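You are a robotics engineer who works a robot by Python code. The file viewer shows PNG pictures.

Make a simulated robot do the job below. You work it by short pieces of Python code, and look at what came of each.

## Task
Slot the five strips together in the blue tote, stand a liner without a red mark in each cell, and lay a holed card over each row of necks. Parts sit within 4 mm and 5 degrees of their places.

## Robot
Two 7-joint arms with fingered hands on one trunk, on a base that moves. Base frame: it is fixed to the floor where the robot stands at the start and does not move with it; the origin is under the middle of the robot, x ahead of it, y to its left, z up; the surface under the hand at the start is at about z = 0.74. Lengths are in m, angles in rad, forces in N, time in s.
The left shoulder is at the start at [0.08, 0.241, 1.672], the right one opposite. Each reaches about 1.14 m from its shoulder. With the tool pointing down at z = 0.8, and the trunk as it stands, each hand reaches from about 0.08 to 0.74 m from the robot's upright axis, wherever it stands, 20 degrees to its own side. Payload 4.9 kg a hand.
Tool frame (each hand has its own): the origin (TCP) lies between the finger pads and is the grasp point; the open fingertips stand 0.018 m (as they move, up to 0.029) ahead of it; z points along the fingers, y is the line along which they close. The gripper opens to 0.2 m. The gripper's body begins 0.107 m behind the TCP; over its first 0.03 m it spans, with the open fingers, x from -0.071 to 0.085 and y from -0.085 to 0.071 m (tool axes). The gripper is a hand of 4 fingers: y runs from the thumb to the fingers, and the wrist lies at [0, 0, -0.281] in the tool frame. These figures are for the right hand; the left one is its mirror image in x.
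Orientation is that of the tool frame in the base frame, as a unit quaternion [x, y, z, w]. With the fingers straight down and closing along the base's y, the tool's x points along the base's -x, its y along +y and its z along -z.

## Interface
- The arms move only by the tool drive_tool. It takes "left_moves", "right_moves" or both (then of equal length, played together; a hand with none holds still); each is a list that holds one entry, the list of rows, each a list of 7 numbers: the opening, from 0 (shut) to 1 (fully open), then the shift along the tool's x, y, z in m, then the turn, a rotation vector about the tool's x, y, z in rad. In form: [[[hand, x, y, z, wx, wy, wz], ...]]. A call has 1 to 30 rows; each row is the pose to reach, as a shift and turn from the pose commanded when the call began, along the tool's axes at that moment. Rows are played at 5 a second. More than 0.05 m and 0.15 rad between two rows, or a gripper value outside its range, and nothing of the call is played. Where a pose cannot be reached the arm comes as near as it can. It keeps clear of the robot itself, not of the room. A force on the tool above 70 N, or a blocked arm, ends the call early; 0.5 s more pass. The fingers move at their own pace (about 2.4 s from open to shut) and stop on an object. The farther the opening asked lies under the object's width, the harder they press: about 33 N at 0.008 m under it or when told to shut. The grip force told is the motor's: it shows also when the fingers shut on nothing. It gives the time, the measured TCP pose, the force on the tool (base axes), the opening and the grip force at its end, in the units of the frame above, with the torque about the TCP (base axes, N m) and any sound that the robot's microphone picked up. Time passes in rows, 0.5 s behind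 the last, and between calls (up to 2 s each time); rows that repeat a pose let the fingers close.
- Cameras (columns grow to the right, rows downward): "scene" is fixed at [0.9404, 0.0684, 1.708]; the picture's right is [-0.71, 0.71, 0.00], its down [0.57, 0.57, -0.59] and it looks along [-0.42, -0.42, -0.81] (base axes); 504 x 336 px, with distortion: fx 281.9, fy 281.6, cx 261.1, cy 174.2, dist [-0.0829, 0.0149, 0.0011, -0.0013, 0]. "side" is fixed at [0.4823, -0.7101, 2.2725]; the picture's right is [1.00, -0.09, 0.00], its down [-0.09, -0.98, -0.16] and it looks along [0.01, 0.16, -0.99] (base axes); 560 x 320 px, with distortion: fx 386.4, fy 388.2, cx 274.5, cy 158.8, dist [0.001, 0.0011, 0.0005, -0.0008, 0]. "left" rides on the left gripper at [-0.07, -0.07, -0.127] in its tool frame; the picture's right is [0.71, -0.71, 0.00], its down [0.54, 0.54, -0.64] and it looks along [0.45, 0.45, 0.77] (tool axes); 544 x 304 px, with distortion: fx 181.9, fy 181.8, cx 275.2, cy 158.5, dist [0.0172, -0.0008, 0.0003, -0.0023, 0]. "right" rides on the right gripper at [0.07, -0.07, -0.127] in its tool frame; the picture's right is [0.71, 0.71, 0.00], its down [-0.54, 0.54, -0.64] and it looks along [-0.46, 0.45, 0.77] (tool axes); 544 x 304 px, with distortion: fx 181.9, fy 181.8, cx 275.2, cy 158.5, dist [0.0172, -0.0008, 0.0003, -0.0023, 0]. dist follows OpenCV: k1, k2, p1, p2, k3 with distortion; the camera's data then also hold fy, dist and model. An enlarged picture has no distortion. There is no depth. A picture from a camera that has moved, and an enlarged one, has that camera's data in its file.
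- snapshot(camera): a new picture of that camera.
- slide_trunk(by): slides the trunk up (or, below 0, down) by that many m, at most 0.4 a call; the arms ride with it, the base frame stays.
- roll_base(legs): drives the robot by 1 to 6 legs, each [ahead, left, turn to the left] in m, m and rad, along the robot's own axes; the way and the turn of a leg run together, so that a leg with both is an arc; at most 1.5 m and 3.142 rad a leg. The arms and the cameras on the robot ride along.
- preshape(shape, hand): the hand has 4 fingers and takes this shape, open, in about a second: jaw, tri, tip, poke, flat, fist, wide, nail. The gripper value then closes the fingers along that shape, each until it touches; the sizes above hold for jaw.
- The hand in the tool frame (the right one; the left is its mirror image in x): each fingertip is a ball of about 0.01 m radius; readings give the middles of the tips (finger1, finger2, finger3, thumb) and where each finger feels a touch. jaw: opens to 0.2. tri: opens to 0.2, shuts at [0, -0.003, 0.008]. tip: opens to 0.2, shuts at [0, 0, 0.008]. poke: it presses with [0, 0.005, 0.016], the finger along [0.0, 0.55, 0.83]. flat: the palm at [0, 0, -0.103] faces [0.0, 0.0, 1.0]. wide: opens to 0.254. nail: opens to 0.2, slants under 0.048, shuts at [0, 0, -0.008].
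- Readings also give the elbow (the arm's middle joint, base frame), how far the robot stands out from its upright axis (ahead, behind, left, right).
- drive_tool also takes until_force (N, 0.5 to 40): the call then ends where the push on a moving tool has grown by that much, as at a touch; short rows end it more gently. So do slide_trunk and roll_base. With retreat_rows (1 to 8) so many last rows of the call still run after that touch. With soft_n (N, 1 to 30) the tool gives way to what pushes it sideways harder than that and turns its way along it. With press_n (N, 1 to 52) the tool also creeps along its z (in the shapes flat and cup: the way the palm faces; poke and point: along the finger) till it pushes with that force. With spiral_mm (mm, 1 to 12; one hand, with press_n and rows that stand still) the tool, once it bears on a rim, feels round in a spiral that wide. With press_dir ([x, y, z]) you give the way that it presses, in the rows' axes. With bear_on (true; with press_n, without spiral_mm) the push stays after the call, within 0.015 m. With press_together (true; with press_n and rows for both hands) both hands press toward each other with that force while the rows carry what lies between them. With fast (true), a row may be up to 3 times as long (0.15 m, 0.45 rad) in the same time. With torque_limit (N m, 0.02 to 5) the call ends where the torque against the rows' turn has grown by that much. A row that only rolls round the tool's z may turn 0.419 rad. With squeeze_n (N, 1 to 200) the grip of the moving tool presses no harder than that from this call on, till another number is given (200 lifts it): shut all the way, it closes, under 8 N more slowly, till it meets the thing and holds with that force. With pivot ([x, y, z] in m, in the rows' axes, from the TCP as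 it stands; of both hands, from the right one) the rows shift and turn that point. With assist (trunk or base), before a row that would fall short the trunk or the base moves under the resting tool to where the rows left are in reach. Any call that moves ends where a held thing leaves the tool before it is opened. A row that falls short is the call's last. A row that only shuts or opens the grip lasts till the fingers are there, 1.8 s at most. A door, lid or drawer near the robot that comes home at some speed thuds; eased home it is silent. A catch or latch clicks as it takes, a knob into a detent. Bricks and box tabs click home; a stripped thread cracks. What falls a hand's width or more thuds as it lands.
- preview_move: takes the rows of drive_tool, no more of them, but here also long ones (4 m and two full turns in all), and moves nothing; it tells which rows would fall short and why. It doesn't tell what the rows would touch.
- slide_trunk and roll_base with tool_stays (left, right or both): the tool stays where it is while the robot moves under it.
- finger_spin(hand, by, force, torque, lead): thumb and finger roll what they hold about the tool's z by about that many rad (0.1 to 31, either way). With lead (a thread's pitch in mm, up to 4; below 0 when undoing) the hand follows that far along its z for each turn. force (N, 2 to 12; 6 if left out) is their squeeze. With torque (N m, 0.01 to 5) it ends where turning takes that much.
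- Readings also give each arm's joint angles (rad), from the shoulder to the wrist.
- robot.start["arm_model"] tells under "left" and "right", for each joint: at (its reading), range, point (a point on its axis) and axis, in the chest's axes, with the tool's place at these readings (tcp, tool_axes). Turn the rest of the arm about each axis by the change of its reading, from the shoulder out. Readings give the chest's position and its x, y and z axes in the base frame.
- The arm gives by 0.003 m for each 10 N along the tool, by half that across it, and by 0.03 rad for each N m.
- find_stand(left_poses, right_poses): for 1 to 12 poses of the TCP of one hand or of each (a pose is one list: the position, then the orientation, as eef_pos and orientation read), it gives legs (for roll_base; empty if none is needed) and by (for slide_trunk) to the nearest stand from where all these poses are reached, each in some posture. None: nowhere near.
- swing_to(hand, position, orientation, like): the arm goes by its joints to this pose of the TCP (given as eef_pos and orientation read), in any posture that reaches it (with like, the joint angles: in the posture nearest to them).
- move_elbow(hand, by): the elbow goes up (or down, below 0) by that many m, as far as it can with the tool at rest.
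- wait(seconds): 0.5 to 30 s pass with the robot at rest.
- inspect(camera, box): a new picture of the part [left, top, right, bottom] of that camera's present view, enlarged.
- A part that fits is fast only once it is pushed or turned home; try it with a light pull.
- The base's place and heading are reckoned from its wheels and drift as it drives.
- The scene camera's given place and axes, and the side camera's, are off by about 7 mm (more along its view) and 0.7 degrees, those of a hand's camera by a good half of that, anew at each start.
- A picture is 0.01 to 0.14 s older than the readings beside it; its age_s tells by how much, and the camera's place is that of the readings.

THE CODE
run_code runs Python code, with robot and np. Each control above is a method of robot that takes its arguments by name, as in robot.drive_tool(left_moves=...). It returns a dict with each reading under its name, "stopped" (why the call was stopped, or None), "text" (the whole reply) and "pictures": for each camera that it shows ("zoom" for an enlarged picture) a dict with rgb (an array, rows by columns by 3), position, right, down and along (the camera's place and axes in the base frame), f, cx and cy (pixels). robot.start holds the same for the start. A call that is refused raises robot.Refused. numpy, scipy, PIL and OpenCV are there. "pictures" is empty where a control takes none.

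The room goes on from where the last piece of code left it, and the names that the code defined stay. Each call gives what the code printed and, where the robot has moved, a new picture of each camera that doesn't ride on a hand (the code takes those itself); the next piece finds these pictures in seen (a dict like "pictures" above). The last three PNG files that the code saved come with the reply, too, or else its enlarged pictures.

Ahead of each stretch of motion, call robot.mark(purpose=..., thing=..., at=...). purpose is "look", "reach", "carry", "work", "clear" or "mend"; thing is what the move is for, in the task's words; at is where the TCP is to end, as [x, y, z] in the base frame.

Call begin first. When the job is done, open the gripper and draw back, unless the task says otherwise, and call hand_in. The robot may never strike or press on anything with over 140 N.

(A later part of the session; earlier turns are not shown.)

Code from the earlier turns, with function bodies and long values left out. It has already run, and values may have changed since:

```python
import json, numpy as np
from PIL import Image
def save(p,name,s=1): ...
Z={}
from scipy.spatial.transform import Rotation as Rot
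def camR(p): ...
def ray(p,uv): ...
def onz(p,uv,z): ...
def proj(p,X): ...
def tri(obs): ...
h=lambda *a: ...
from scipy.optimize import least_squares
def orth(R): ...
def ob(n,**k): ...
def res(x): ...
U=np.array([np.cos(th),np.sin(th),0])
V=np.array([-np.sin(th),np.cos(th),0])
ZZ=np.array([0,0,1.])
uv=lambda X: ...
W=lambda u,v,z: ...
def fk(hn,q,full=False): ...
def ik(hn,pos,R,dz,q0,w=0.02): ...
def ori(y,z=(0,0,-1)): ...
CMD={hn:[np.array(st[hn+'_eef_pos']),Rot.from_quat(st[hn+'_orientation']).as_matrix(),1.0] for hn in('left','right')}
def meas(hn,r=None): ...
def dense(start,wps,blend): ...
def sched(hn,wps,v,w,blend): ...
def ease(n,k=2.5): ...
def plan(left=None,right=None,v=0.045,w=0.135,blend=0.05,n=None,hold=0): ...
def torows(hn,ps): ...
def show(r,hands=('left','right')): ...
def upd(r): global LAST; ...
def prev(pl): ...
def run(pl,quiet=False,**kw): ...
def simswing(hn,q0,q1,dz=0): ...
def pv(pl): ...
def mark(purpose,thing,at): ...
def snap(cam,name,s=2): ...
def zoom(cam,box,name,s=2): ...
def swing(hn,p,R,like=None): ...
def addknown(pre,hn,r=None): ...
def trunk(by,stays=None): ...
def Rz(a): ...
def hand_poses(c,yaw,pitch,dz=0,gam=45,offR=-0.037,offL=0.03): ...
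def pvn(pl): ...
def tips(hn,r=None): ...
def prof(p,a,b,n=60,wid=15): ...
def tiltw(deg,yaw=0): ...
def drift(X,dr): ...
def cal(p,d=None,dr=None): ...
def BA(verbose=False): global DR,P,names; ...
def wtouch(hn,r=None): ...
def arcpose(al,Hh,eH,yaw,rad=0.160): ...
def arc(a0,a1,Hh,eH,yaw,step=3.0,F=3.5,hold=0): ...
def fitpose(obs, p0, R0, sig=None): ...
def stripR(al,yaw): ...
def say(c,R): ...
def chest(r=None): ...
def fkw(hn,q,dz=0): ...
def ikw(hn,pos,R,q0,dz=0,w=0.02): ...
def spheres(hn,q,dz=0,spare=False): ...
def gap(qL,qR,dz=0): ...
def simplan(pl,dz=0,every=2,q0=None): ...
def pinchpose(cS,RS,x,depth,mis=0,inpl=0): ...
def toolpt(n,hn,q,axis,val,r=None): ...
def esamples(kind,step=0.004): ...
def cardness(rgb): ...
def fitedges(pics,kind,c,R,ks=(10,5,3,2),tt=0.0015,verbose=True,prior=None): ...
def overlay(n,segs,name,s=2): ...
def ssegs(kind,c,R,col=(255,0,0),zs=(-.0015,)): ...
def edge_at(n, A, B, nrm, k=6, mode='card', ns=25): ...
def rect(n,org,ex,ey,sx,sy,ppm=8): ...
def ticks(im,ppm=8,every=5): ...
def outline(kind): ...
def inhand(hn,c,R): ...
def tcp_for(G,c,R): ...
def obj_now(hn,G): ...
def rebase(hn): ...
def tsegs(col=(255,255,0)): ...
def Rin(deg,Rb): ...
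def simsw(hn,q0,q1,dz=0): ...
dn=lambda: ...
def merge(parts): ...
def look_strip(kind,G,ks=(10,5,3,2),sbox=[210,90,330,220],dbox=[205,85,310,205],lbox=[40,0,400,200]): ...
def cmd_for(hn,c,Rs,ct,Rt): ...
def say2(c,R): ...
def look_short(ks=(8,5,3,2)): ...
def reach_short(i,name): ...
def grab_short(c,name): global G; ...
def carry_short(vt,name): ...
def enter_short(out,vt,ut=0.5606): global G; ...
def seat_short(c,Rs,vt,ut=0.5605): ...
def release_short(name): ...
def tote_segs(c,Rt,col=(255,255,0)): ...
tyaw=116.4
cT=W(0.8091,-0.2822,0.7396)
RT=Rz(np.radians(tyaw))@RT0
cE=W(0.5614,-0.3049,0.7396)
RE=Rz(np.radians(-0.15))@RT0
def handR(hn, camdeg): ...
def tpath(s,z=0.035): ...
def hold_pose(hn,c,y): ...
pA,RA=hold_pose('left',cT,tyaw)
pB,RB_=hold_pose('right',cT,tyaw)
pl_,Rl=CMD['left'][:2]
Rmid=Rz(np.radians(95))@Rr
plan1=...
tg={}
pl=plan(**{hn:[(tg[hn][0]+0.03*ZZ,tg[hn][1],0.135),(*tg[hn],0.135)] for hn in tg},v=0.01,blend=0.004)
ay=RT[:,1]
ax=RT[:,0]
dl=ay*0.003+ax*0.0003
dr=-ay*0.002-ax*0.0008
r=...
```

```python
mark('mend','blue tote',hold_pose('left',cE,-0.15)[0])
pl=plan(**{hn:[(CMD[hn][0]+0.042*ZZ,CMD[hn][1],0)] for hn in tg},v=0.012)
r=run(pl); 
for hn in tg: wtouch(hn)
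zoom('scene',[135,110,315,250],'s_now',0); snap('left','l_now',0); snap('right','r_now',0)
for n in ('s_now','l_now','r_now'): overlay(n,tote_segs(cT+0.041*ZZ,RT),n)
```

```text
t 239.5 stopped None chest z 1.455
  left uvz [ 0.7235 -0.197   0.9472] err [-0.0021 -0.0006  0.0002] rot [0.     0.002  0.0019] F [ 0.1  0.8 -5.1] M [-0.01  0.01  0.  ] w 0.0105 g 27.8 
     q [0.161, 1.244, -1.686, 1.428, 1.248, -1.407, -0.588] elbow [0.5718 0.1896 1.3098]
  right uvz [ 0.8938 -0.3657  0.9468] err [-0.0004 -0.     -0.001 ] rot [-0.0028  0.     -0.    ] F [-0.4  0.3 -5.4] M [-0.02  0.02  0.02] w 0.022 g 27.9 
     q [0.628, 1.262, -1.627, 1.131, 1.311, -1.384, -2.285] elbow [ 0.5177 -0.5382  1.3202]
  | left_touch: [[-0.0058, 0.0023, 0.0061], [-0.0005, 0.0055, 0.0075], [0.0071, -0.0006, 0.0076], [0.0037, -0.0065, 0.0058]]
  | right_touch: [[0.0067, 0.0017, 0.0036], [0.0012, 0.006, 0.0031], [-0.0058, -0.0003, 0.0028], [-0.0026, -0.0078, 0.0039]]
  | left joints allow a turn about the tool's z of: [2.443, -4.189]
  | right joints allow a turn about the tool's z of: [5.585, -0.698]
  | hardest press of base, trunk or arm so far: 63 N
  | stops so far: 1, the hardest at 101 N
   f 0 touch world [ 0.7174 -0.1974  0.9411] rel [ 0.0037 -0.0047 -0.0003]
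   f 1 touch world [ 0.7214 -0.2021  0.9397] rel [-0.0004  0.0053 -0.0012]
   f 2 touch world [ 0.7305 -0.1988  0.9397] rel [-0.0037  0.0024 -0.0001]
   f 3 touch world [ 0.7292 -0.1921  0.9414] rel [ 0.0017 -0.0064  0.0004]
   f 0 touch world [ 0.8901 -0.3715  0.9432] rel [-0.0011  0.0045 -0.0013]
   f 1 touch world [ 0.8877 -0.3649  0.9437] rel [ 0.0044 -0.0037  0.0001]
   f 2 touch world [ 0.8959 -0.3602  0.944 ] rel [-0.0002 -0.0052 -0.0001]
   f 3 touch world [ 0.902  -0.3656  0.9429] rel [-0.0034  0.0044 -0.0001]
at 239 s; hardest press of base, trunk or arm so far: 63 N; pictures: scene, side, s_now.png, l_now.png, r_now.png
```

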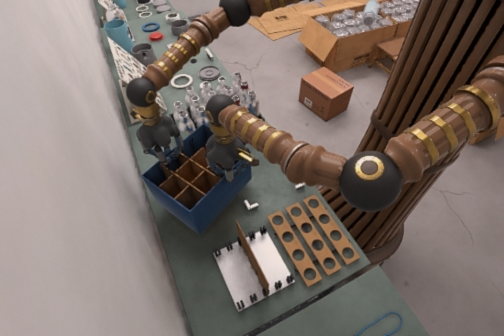

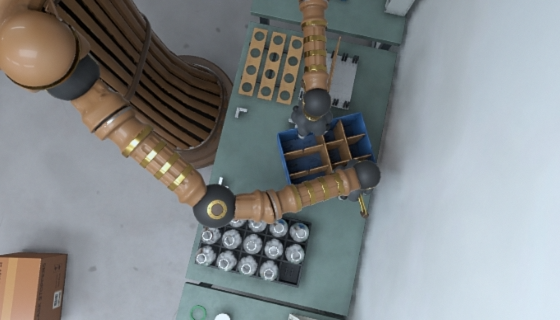

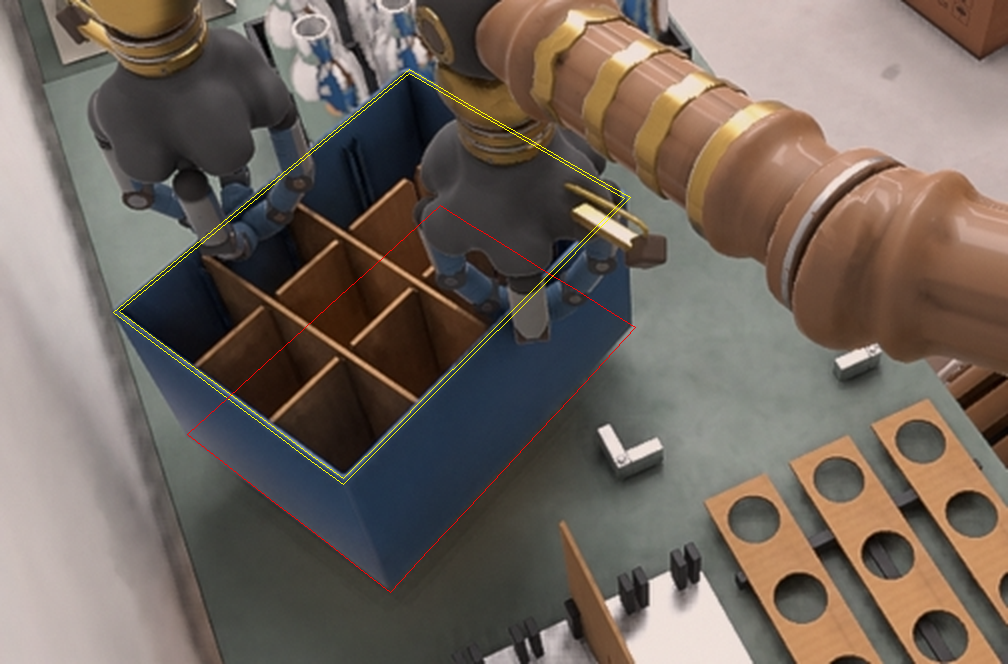

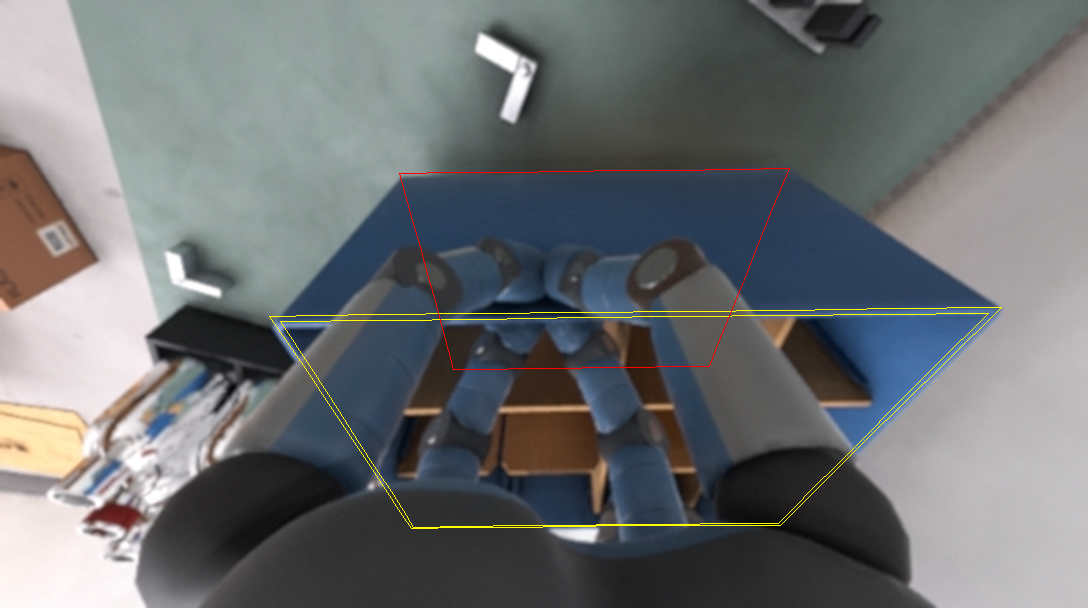

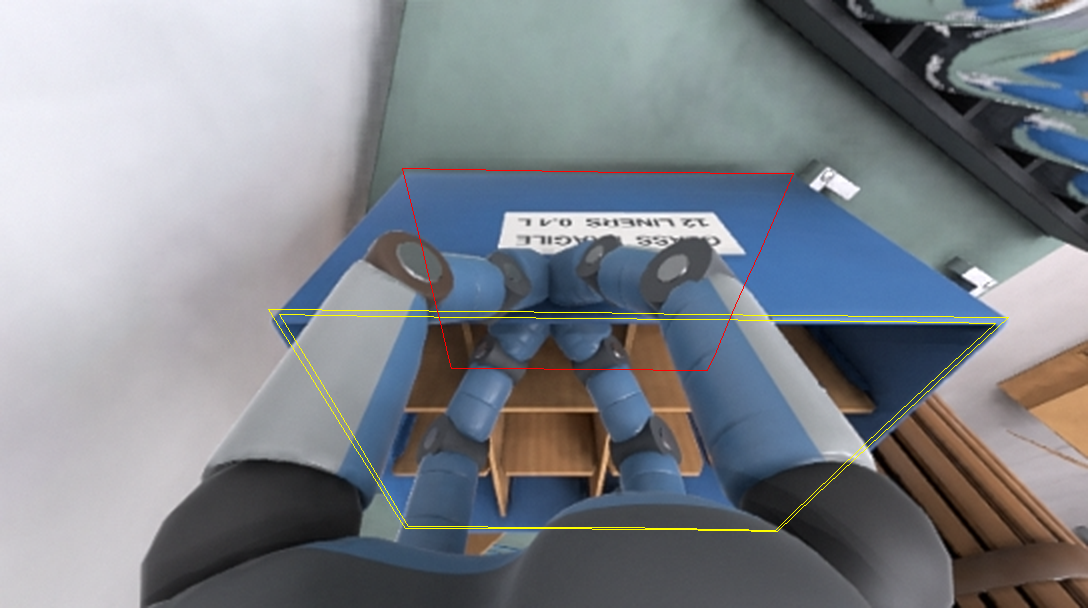

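```python
def both_rows(c0,fs):
    # fs: list of (shift of the tote's centre, rotation matrix)
    return {hn:[[c0+d+D@(CMD[hn][0]-c0),D@CMD[hn][1],0.0] for d,D in fs] for hn in ('left','right')}
c0=cT+0.041*ZZ; e=ease(28)[0]
fs=[((cE-cT)*s-0.009*ZZ*np.clip((s-0.9)/0.1,0,1),Rz(np.radians((-0.15-tyaw)*s))) for s in e]
pl=both_rows(c0,fs); print(pvn(pl))
r=run(pl)
cN=cE+0.032*ZZ
zoom('scene',[210,100,330,215],'s_now',0); zoom('left',[150,20,400,160],'l_now',0); zoom('right',[150,20,400,160],'r_now',0); zoom('side',[205,85,310,205],'d_now',0)
for n in ('s_now','l_now','r_now'): overlay(n,tote_segs(cN,RE),n)
```

```text
every row is in reach
t 245.6 stopped None chest z 1.4562
  left uvz [ 0.6757 -0.2697  0.9367] err [ 0.0003 -0.0011 -0.0013] rot [ 0.0071  0.002  -0.0028] F [ 4.3  1.2 -4.3] M [ 0.02 -0.03 -0.04] w 0.0105 g 27.5 
     q [-0.009, 1.332, -1.81, 1.372, 1.384, -1.299, -2.506] elbow [0.5782 0.115  1.3428]
  right uvz [ 0.4466 -0.3411  0.9384] err [-0.0022  0.0026 -0.0004] rot [-0.0061  0.003  -0.0039] F [-3.6 -1.1 -5.4] M [0.01 0.04 0.05] w 0.0215 g 27.8 
     q [1.501, 0.991, -2.115, 2.44, 0.794, -1.717, 0.269] elbow [ 0.2125 -0.6784  1.1949]
  | left_touch: [[-0.0065, 0.0015, 0.007], [-0.0011, 0.0057, 0.0064], [0.0066, -0.0024, 0.0069], [0.0035, -0.0082, 0.0061]]
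  | right_touch: [[0.0074, 0.0036, 0.0052], [0.0009, 0.0063, 0.0036], [-0.0063, -0.0024, 0.0042], [-0.0039, -0.0077, 0.0034]]
  | left joints allow a turn about the tool's z of: [0.349, -6.109]
  | right joints allow a turn about the tool's z of: [3.142, -4.014]
  | hardest press of base, trunk or arm so far: 63 N
  | stops so far: 1, the hardest at 101 N
at 246 s; hardest press of base, trunk or arm so far: 63 N; pictures: scene, side, s_now.png, l_now.png, r_now.png
```

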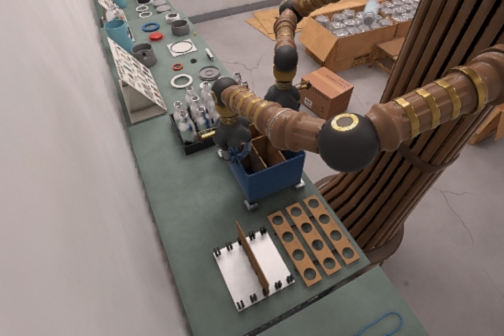

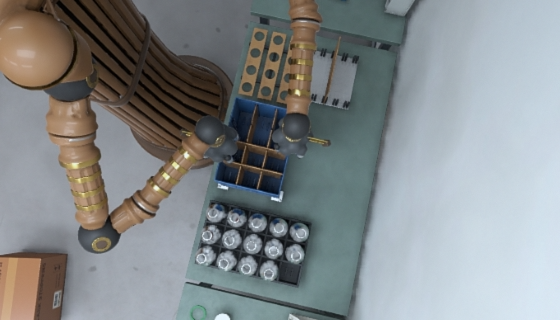

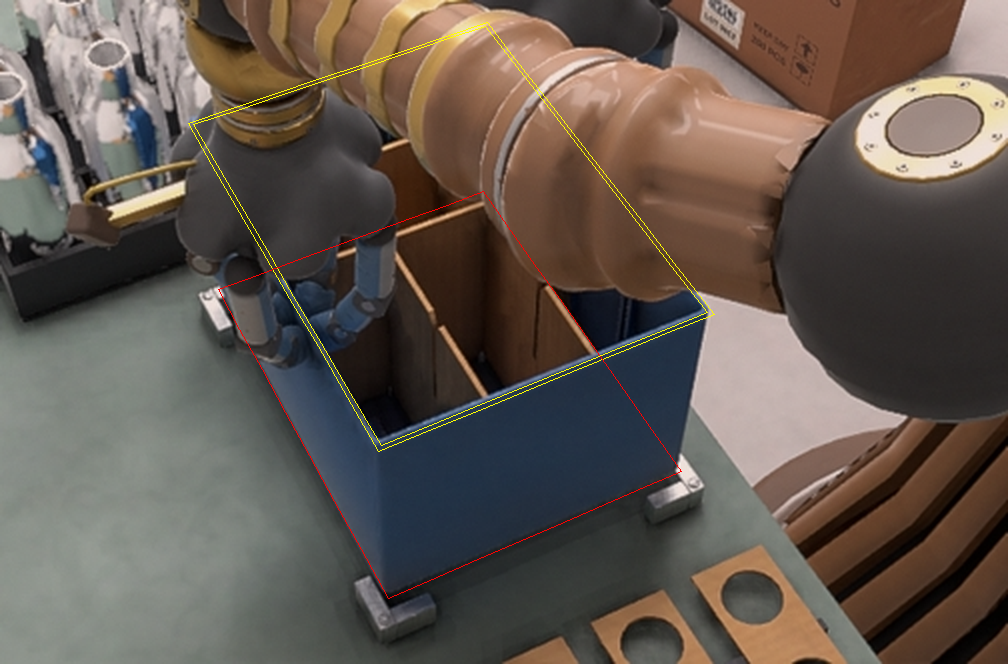

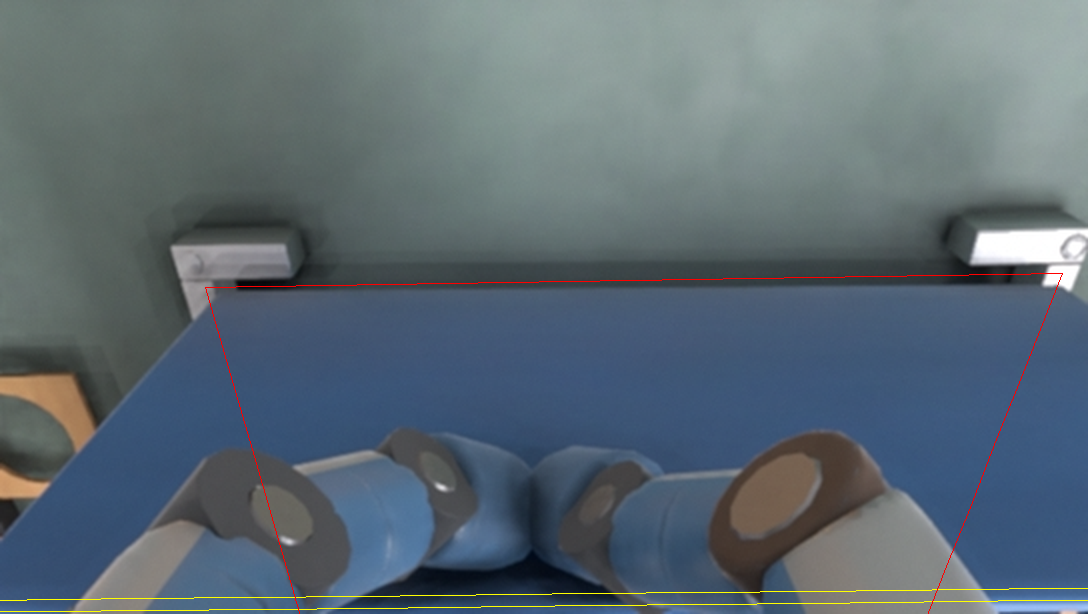

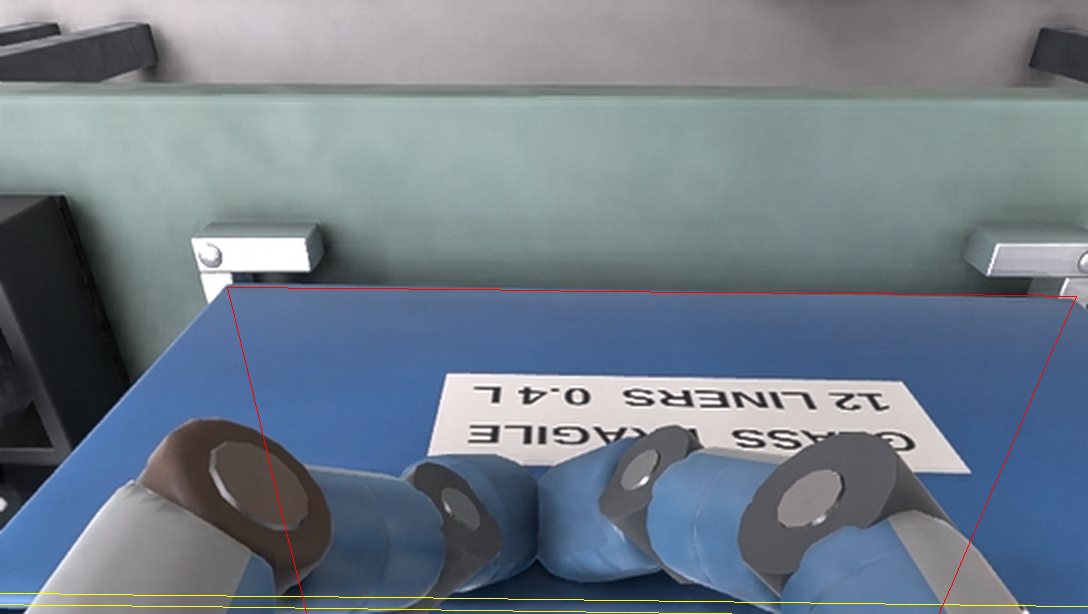

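```python
BRK={'nl':W(0.4456,-0.1501,0.7606),'fl':W(0.6782,-0.1504,0.7606),'nr':W(0.4445,-0.4592,0.7606),'fr':W(0.6772,-0.4599,0.7606)}
def corner_pics():
    ims=[]
    for cam,k in (('left','fl'),('left','fr'),('right','nr'),('right','nl')):
        p=snap(cam,'tmp',0); x,y=proj(cal(p),BRK[k])[0]
        zoom(cam,[x-34,y-19,x+34,y+19],'k_'+k,0); ims.append(Z['k_'+k]['rgb'])
    Image.fromarray(np.vstack([np.hstack(ims[:2]),np.hstack(ims[2:])])).save('corners.png'); print(ims[0].shape)
corner_pics()
overlay('d_now',tote_segs(cN,RE),'d_now')
```

```text
(307, 544, 3)
at 246 s; hardest press of base, trunk or arm so far: 63 N; pictures: corners.png, d_now.png
```

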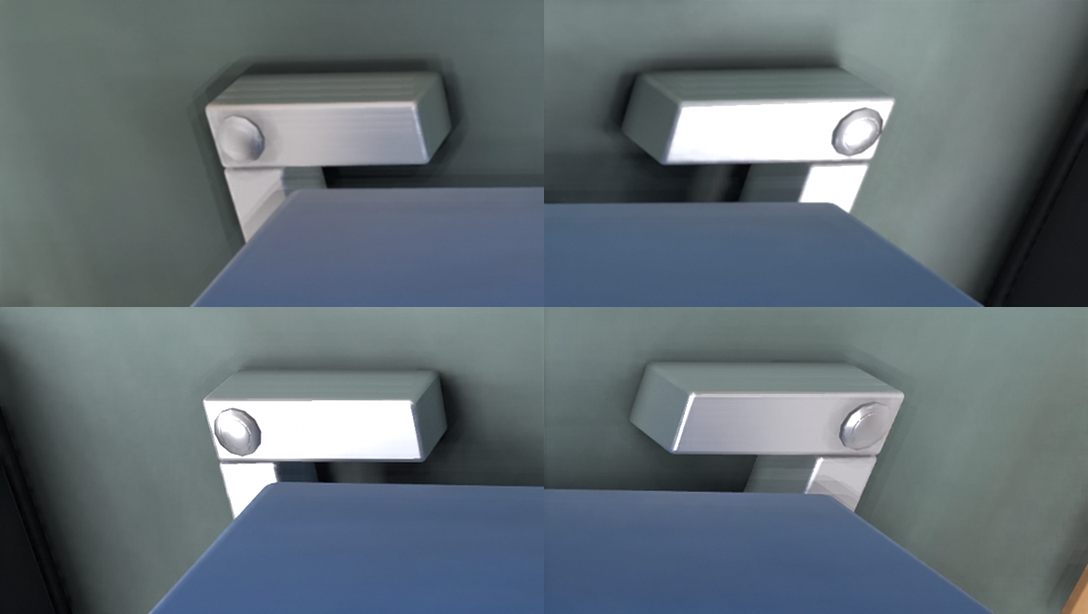

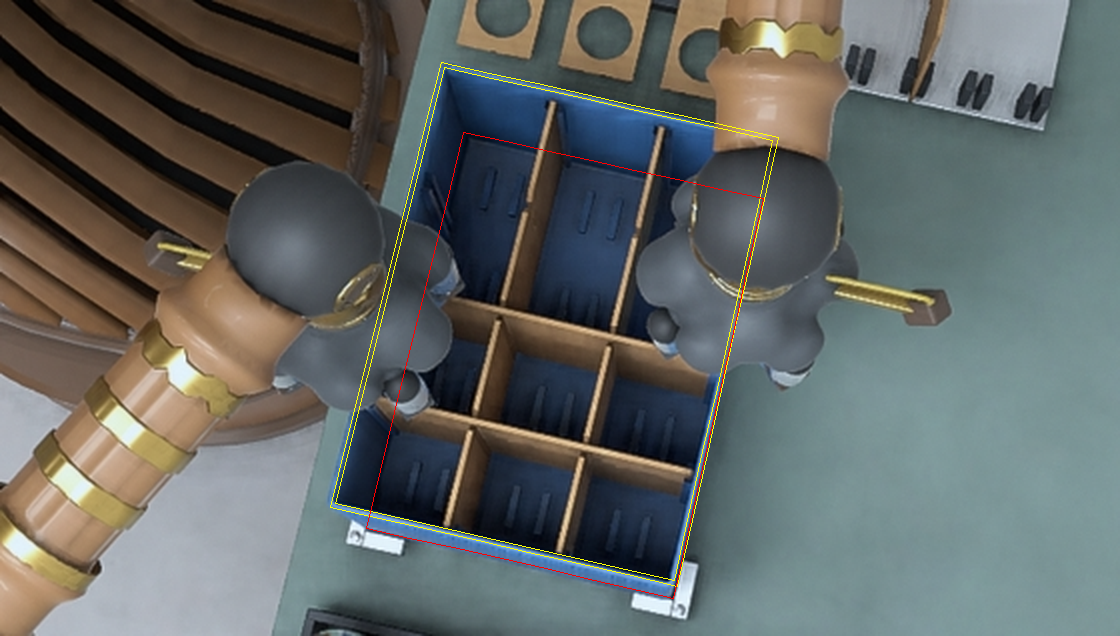

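```python
SG={'fl':(1,1),'fr':(1,-1),'nr':(-1,-1),'nl':(-1,1)}
def fit_tote(ob_,zl,zr):
    def f(x):
        R=Rot.from_rotvec(x[3:6]).as_matrix()@RE; c=cE+x[:3]; res=[]
        for k,(b,t) in ob_.items():
            q=cal(Z['k_'+k]); d=np.array(b)-proj(q,BRK[k])[0]
            res+=list((proj(q,c+R@np.array([SG[k][0]*(0.1155+x[6]),SG[k][1]*(0.153+x[7]),0]))[0]+d-np.array(t))/2.0)
        res+=[((c+R@np.array([0.114,0.0375,0]))[2]-0.7396-zl)/0.001,((c+R@np.array([-0.114,-0.0375,0]))[2]-0.7396-zr)/0.001,x[6]/0.0005,x[7]/0.0005]
        return np.array(res)
    s=least_squares(f,np.r_[0,0,zl,0,0,0,0,0],x_scale=0.001); x=s.x
    print('offset uvz mm',(uv(x[:3])*1000).round(2),'rot deg',np.degrees(uv(x[3:6])).round(2),'dims',(x[6:]*1000).round(2),'res',s.fun.round(1))
    return cE+x[:3],Rot.from_rotvec(x[3:6]).as_matrix()@RE
cN,RN=fit_tote({'fl':((284,168),(294,188)),'fr':((267,165),(290,203)),'nr':((275,156),(269,176)),'nl':((274,150),(285,187))},0.031,0.033)
for k in SG: print(k,(uv(cN+RN@np.array([SG[k][0]*0.1155,SG[k][1]*0.153,0])-BRK[k])*1000).round(1))
for n in ('s_now','d_now'): overlay(n,tote_segs(cN,RN),n)
```

```text
offset uvz mm [-0.19 -1.37 32.25] rot deg [-0.07  0.23 -0.69] dims [-0.89 -0.59] res [-0.5 -0.7 -0.4 -0.  -0.8 -0.3  0.  -0.2  0.8 -0.2 -1.8 -1.2]
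fl [ 0.7 -4.6 10.6]
fr [-2.8 -1.1 11. ]
nr [-1.   1.6 11.9]
nl [ 2.4 -1.5 11.5]
at 246 s; hardest press of base, trunk or arm so far: 63 N; pictures: s_now.png, d_now.png
```

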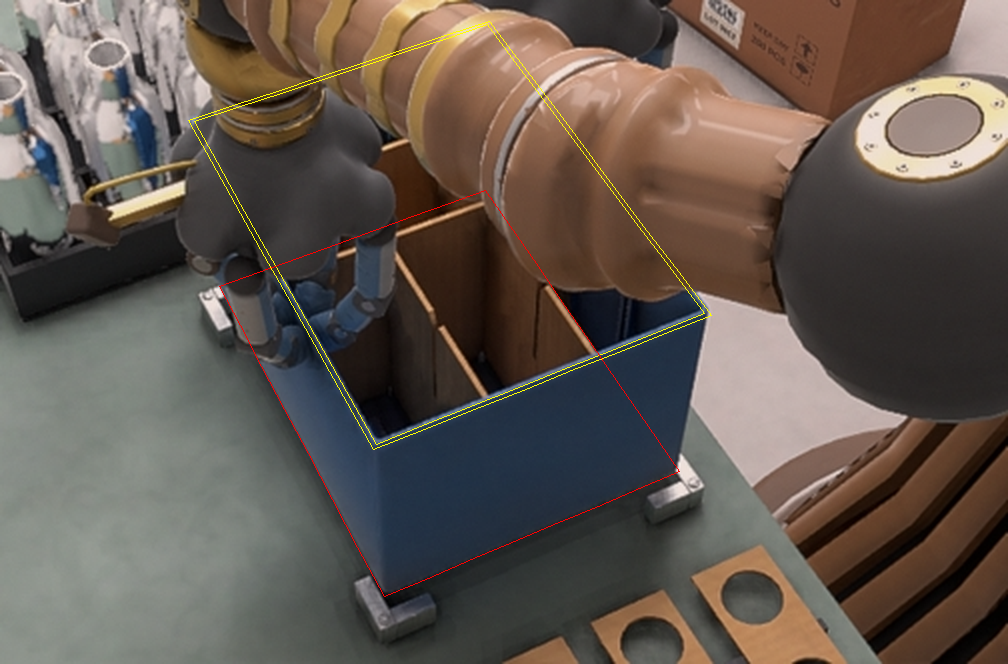

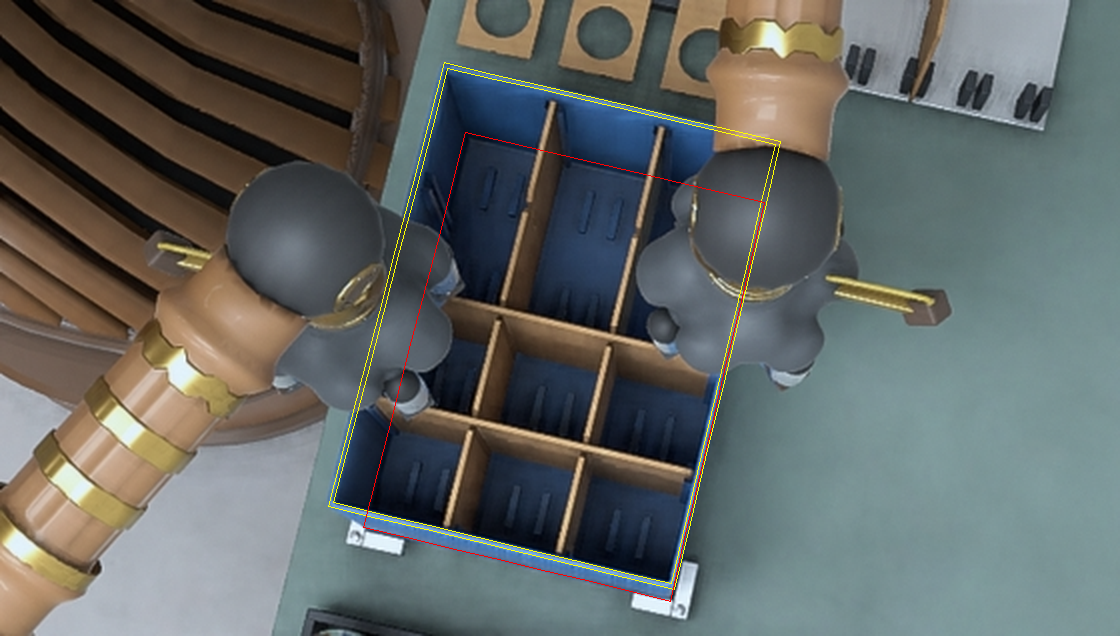

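```python
D=Rz(np.radians(0.69)); d=0.0002*U+0.0014*V
fs=[(d*0.5-0.001*ZZ,Rz(np.radians(0.35))),(d-0.003*ZZ,D)]+[(d-z*ZZ,D) for z in (0.006,0.009,0.012,0.016,0.021,0.026,0.030,0.033,0.035)]
z0={hn:meas(hn)[0][2] for hn in CMD}
r=run(both_rows(cN,fs),until_force=3.0); print({hn:round(meas(hn)[0][2]-z0[hn],4) for hn in CMD})
corner_pics()
```

```text
t 248.1 stopped stopped in row 10 (right hand): the force on the tool changed by as much as was asked; the commanded pose now lies on the row's line, as far along as the tool got chest z 1.4562
  left uvz [ 0.6735 -0.2655  0.9134] err [0. 0. 0.] rot [0. 0. 0.] F [ 1.8  1.7 -6.2] M [ 0.04  0.   -0.05] w 0.0106 g 27.9 
     q [-0.007, 1.293, -1.819, 1.349, 1.356, -1.274, -2.513] elbow [0.5729 0.1186 1.322 ]
  right uvz [ 0.4466 -0.3416  0.9139] err [0. 0. 0.] rot [0. 0. 0.] F [-3.1 -0.6 -5. ] M [0.01 0.03 0.08] w 0.0216 g 28.2 
     q [1.508, 0.986, -2.168, 2.393, 0.756, -1.665, 0.246] elbow [ 0.2052 -0.6798  1.1932]
  | left_touch: [[-0.0058, 0.0014, 0.0059], [-0.0008, 0.0063, 0.006], [0.0066, -0.0019, 0.007], [0.0028, -0.008, 0.0056]]
  | right_touch: [[0.0077, 0.0032, 0.0057], [0.001, 0.0064, 0.004], [-0.0072, -0.0026, 0.0042], [-0.0036, -0.0075, 0.0038]]
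  | left joints allow a turn about the tool's z of: [0.524, -5.934]
  | right joints allow a turn about the tool's z of: [3.142, -4.014]
  | hardest press of base, trunk or arm so far: 63 N
  | stops so far: 1, the hardest at 101 N
  | stopped in row 10 (right hand): the force on the tool changed by as much as was asked; the commanded pose now lies on the row's line, as far along as the tool got
{'left': np.float64(-0.0233), 'right': np.float64(-0.0245)}
(307, 544, 3)
at 248 s; hardest press of base, trunk or arm so far: 63 N; pictures: scene, side, corners.png
```

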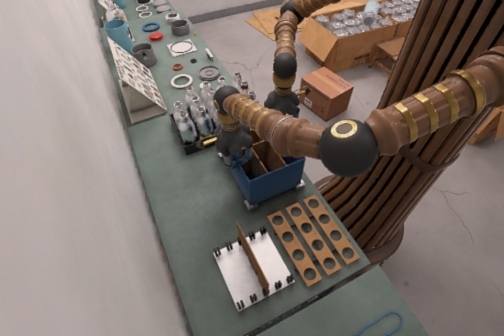

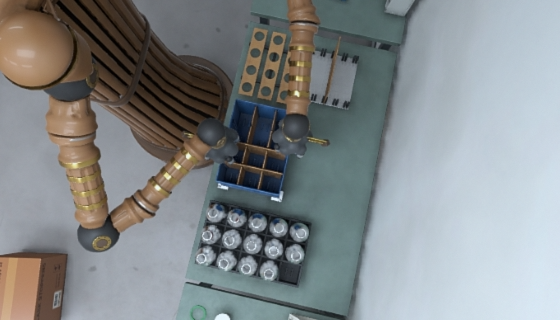

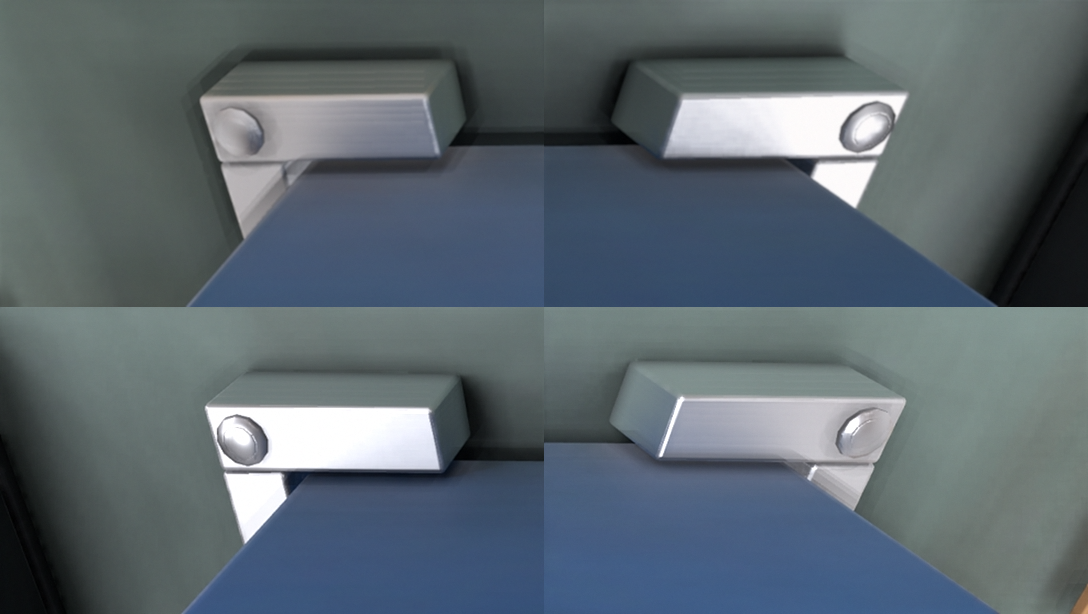

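```python
fs=[(-z*ZZ,np.eye(3)) for z in (0.002,0.0045,0.007,0.0085,0.0095,0.010)]
r=run(both_rows(cN,fs),until_force=8.0)
corner_pics()
```

```text
t 249.8 stopped None chest z 1.457
  left uvz [ 0.6741 -0.2661  0.9043] err [ 0.0006 -0.0006  0.0009] rot [ 0.0021 -0.0034  0.0043] F [ 4.   1.  -1.2] M [ 0.    0.   -0.09] w 0.011 g 28.7 
     q [-0.01, 1.281, -1.82, 1.335, 1.346, -1.269, -2.513] elbow [0.5712 0.1206 1.3193]
  right uvz [ 0.4461 -0.3424  0.904 ] err [-0.0005 -0.0009  0.0001] rot [0.0024 0.0015 0.001 ] F [-4.2 -0.7 -2.3] M [0.04 0.02 0.07] w 0.0221 g 27.8 
     q [1.51, 0.984, -2.183, 2.377, 0.744, -1.644, 0.239] elbow [ 0.2035 -0.6813  1.1886]
  | left_touch: [[-0.0056, 0.0014, 0.0063], [-0.0008, 0.006, 0.006], [0.0067, -0.0019, 0.0069], [0.0025, -0.0078, 0.0062]]
  | right_touch: [[0.0065, 0.0033, 0.005], [0.0007, 0.0058, 0.0045], [-0.0065, -0.0014, 0.0038], [-0.004, -0.0075, 0.0039]]
  | left joints allow a turn about the tool's z of: [0.524, -5.934]
  | right joints allow a turn about the tool's z of: [3.142, -4.014]
  | hardest press of base, trunk or arm so far: 63 N
  | stops so far: 1, the hardest at 101 N
(307, 544, 3)
at 250 s; hardest press of base, trunk or arm so far: 63 N; pictures: scene, side, corners.png
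```

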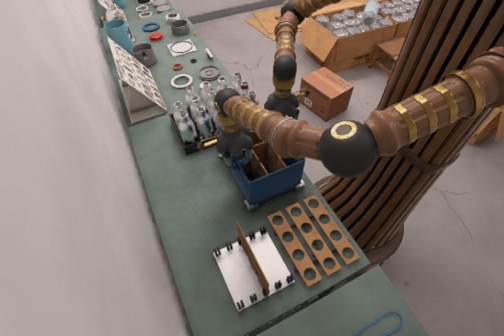

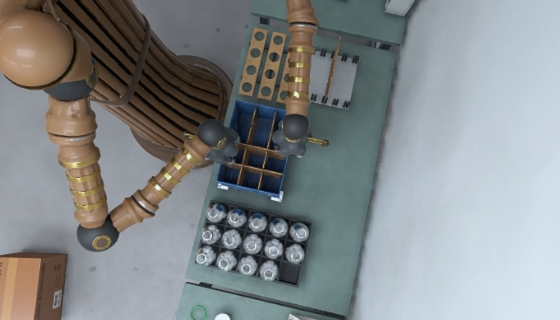

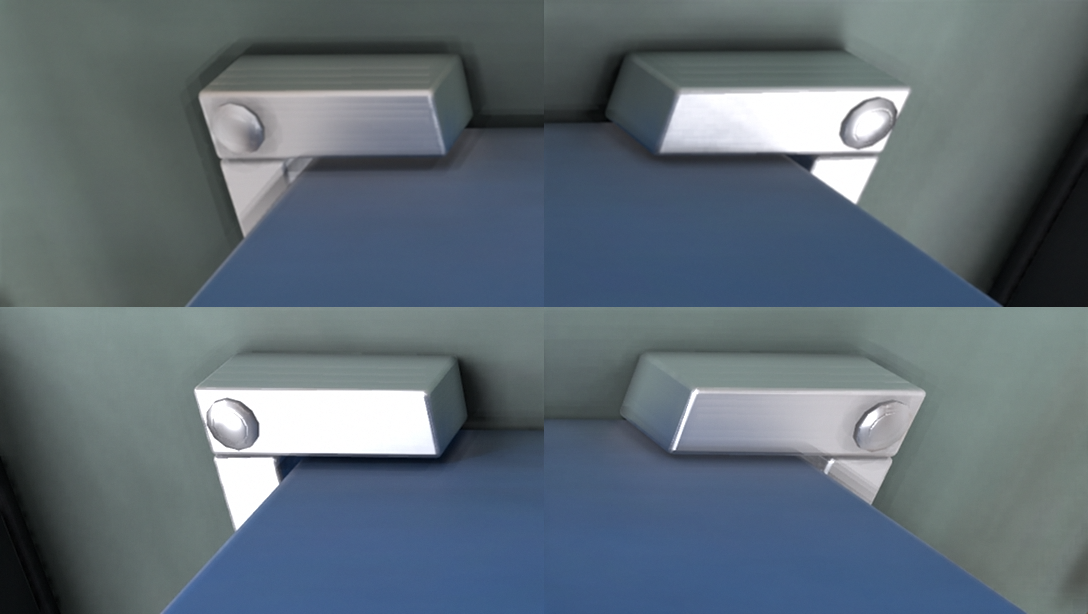

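```python
mark('clear','blue tote',CMD['left'][0]+0.04*ZZ)
r=run({hn:[[CMD[hn][0]+z*ZZ,CMD[hn][1],o] for z,o in ((0,0.10),(0.0005,0.125),(0.003,0.135),(0.005,0.135))] for hn in ('left','right')})
tips('left'); tips('right')
```

```text
t 251.7 stopped None chest z 1.4575
  left uvz [ 0.6727 -0.267   0.9055] err [-0.0008 -0.0015 -0.0029] rot [0.0001 0.     0.0063] F [ 0.2 -0.3  0.4] M [-0.01 -0.    0.02] w 0.0278 g 0.0 
     q [-0.012, 1.283, -1.817, 1.337, 1.349, -1.274, -2.508] elbow [0.5736 0.1156 1.3214]
  right uvz [ 0.4472 -0.3415  0.9081] err [ 0.0006  0.0001 -0.0008] rot [-0.0009 -0.0039  0.0072] F [-1.3  1.2 -1.7] M [0.   0.02 0.02] w 0.0258 g 0.0 
     q [1.508, 0.988, -2.178, 2.382, 0.744, -1.646, 0.236] elbow [ 0.2068 -0.6783  1.1917]
  | right_touch: [[0.0088, 0.004, 0.004], [0.0017, 0.0066, 0.004], [-0.0077, -0.0017, 0.0039], [-0.0055, -0.0108, 0.0053]]
  | left joints allow a turn about the tool's z of: [0.524, -5.934]
  | right joints allow a turn about the tool's z of: [3.142, -4.014]
  | hardest press of base, trunk or arm so far: 63 N
  | stops so far: 1, the hardest at 101 N
   tips [[-0.0238, -0.0004, 0.0085], [0.0002, 0.023, 0.0085], [0.0241, 0.0, 0.0086], [0.0003, -0.0219, 0.0081]] touch None
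   tips [[0.0152, -0.0019, 0.0042], [-0.0014, 0.0133, 0.0037], [-0.0136, 0.0, 0.0047], [-0.0003, -0.0175, 0.0049]] touch [[0.0088, 0.004, 0.004], [0.0017, 0.0066, 0.004], [-0.0077, -0.0017, 0.0039], [-0.0055, -0.0108, 0.0053]]
at 252 s; hardest press of base, trunk or arm so far: 63 N; pictures: scene, side
```

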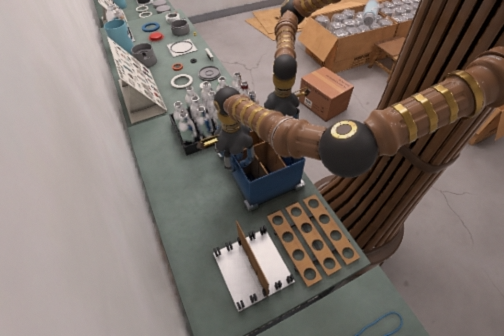

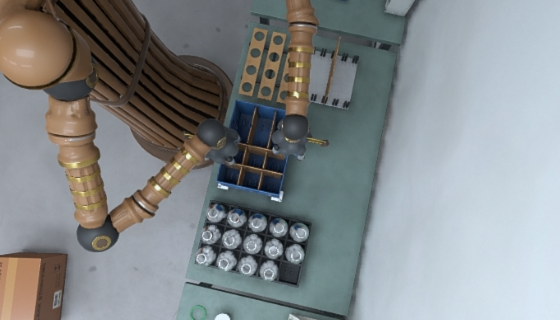

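```python
r=run({'right':[[CMD['right'][0],CMD['right'][1],0.16]]*2}); tips('right')
```

```text
t 253.2 stopped None chest z 1.4575
  right uvz [ 0.4483 -0.3423  0.9083] err [ 0.0017 -0.0007 -0.0006] rot [ 0.0025 -0.0067  0.01  ] F [-0.5  0.5  0.6] M [-0.01  0.01  0.  ] w 0.0311 g 0.0 
     q [1.506, 0.986, -2.178, 2.381, 0.744, -1.646, 0.236] elbow [ 0.2078 -0.6786  1.1909]
  | left_mean force: [-0.11, -0.21, 0.16]
  | right_mean force: [-0.43, 0.19, -0.56]
  | right_touch: [-, -, -, [-0.0068, -0.0124, 0.0036]]
  | right joints allow a turn about the tool's z of: [3.142, -4.014]
  | hardest press of base, trunk or arm so far: 63 N
  | stops so far: 1, the hardest at 101 N
   tips [[0.0177, -0.0007, 0.0042], [0.0004, 0.0164, 0.0039], [-0.017, -0.0001, 0.0031], [0.0002, -0.0179, 0.0046]] touch [None, None, None, [-0.0068, -0.0124, 0.0036]]
at 253 s; hardest press of base, trunk or arm so far: 63 N; pictures: scene, side
```

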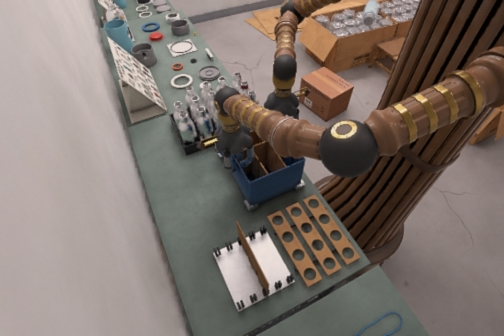

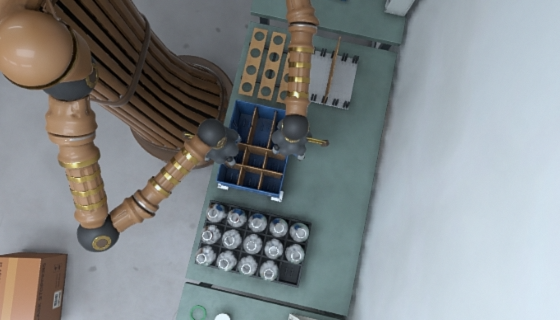

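```python
pl=plan(left=[(CMD['left'][0]+0.036*ZZ,CMD['left'][1],0.135)],right=[(CMD['right'][0]+0.032*ZZ-0.0015*U,CMD['right'][1],0.17)],v=0.008)
r=run(pl,until_force=3.5); tips('left'); tips('right')
zoom('side',[205,85,310,205],'d_now',0); overlay('d_now',tote_segs(cE,RE),'d_now')
```

```text
t 255.4 stopped None chest z 1.4539
  left uvz [ 0.672  -0.2664  0.941 ] err [-0.0015 -0.0009 -0.0034] rot [0.0001 0.     0.0063] F [ 0.1 -1.3  0. ] M [ 0.02  0.01 -0.01] w 0.0276 g 0.0 
     q [0.007, 1.332, -1.799, 1.395, 1.381, -1.309, -2.485] elbow [0.5799 0.1261 1.3388]
  right uvz [ 0.4471 -0.3417  0.9387] err [ 0.0021 -0.0001 -0.0022] rot [ 0.0025 -0.0067  0.01  ] F [ 0.  -0.1  0. ] M [-0.01 -0.    0.  ] w 0.0326 g 0.1 
     q [1.494, 1.002, -2.112, 2.44, 0.803, -1.707, 0.258] elbow [ 0.2123 -0.6837  1.1971]
  | left joints allow a turn about the tool's z of: [0.524, -6.109]
  | right joints allow a turn about the tool's z of: [3.142, -4.014]
  | hardest press of base, trunk or arm so far: 63 N
  | stops so far: 1, the hardest at 101 N
   tips [[-0.0238, -0.0004, 0.0085], [0.0002, 0.023, 0.0085], [0.0235, -0.0002, 0.0088], [0.0003, -0.0219, 0.0081]] touch None
   tips [[0.0263, 0.0002, 0.0084], [-0.0001, 0.0261, 0.0083], [-0.0262, 0.0003, 0.0088], [-0.0006, -0.0252, 0.0076]] touch None
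at 255 s; hardest press of base, trunk or arm so far: 63 N; pictures: scene, side, d_now.png
```

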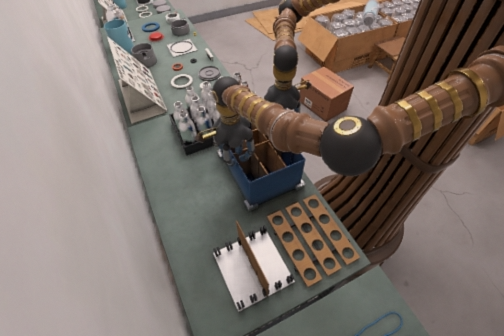

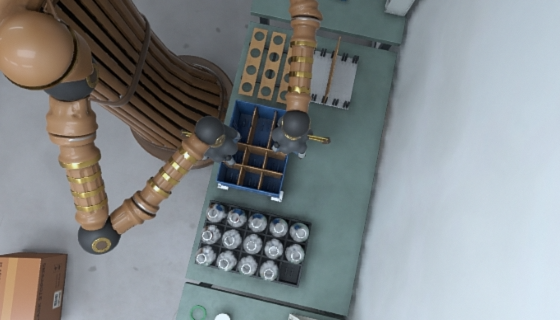

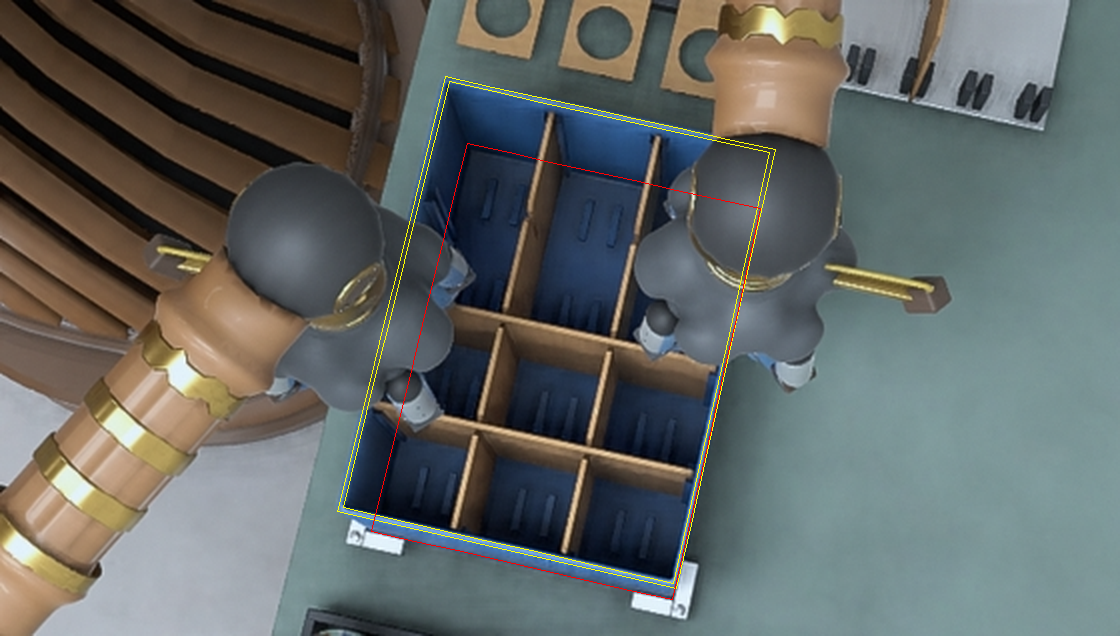

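```python
zoom('side',[194,194,258,274],'cr1',2); zoom('side',[250,202,314,282],'cr2',2)
save(Z['c_crate'],'c_crate.png',2); print(Z['c_crate']['rgb'].shape,Z['cr1']['rgb'].shape)
```

```text
(332, 504, 3) (318, 560, 3)
at 255 s; hardest press of base, trunk or arm so far: 63 N; pictures: cr1.png, cr2.png, c_crate.png
```

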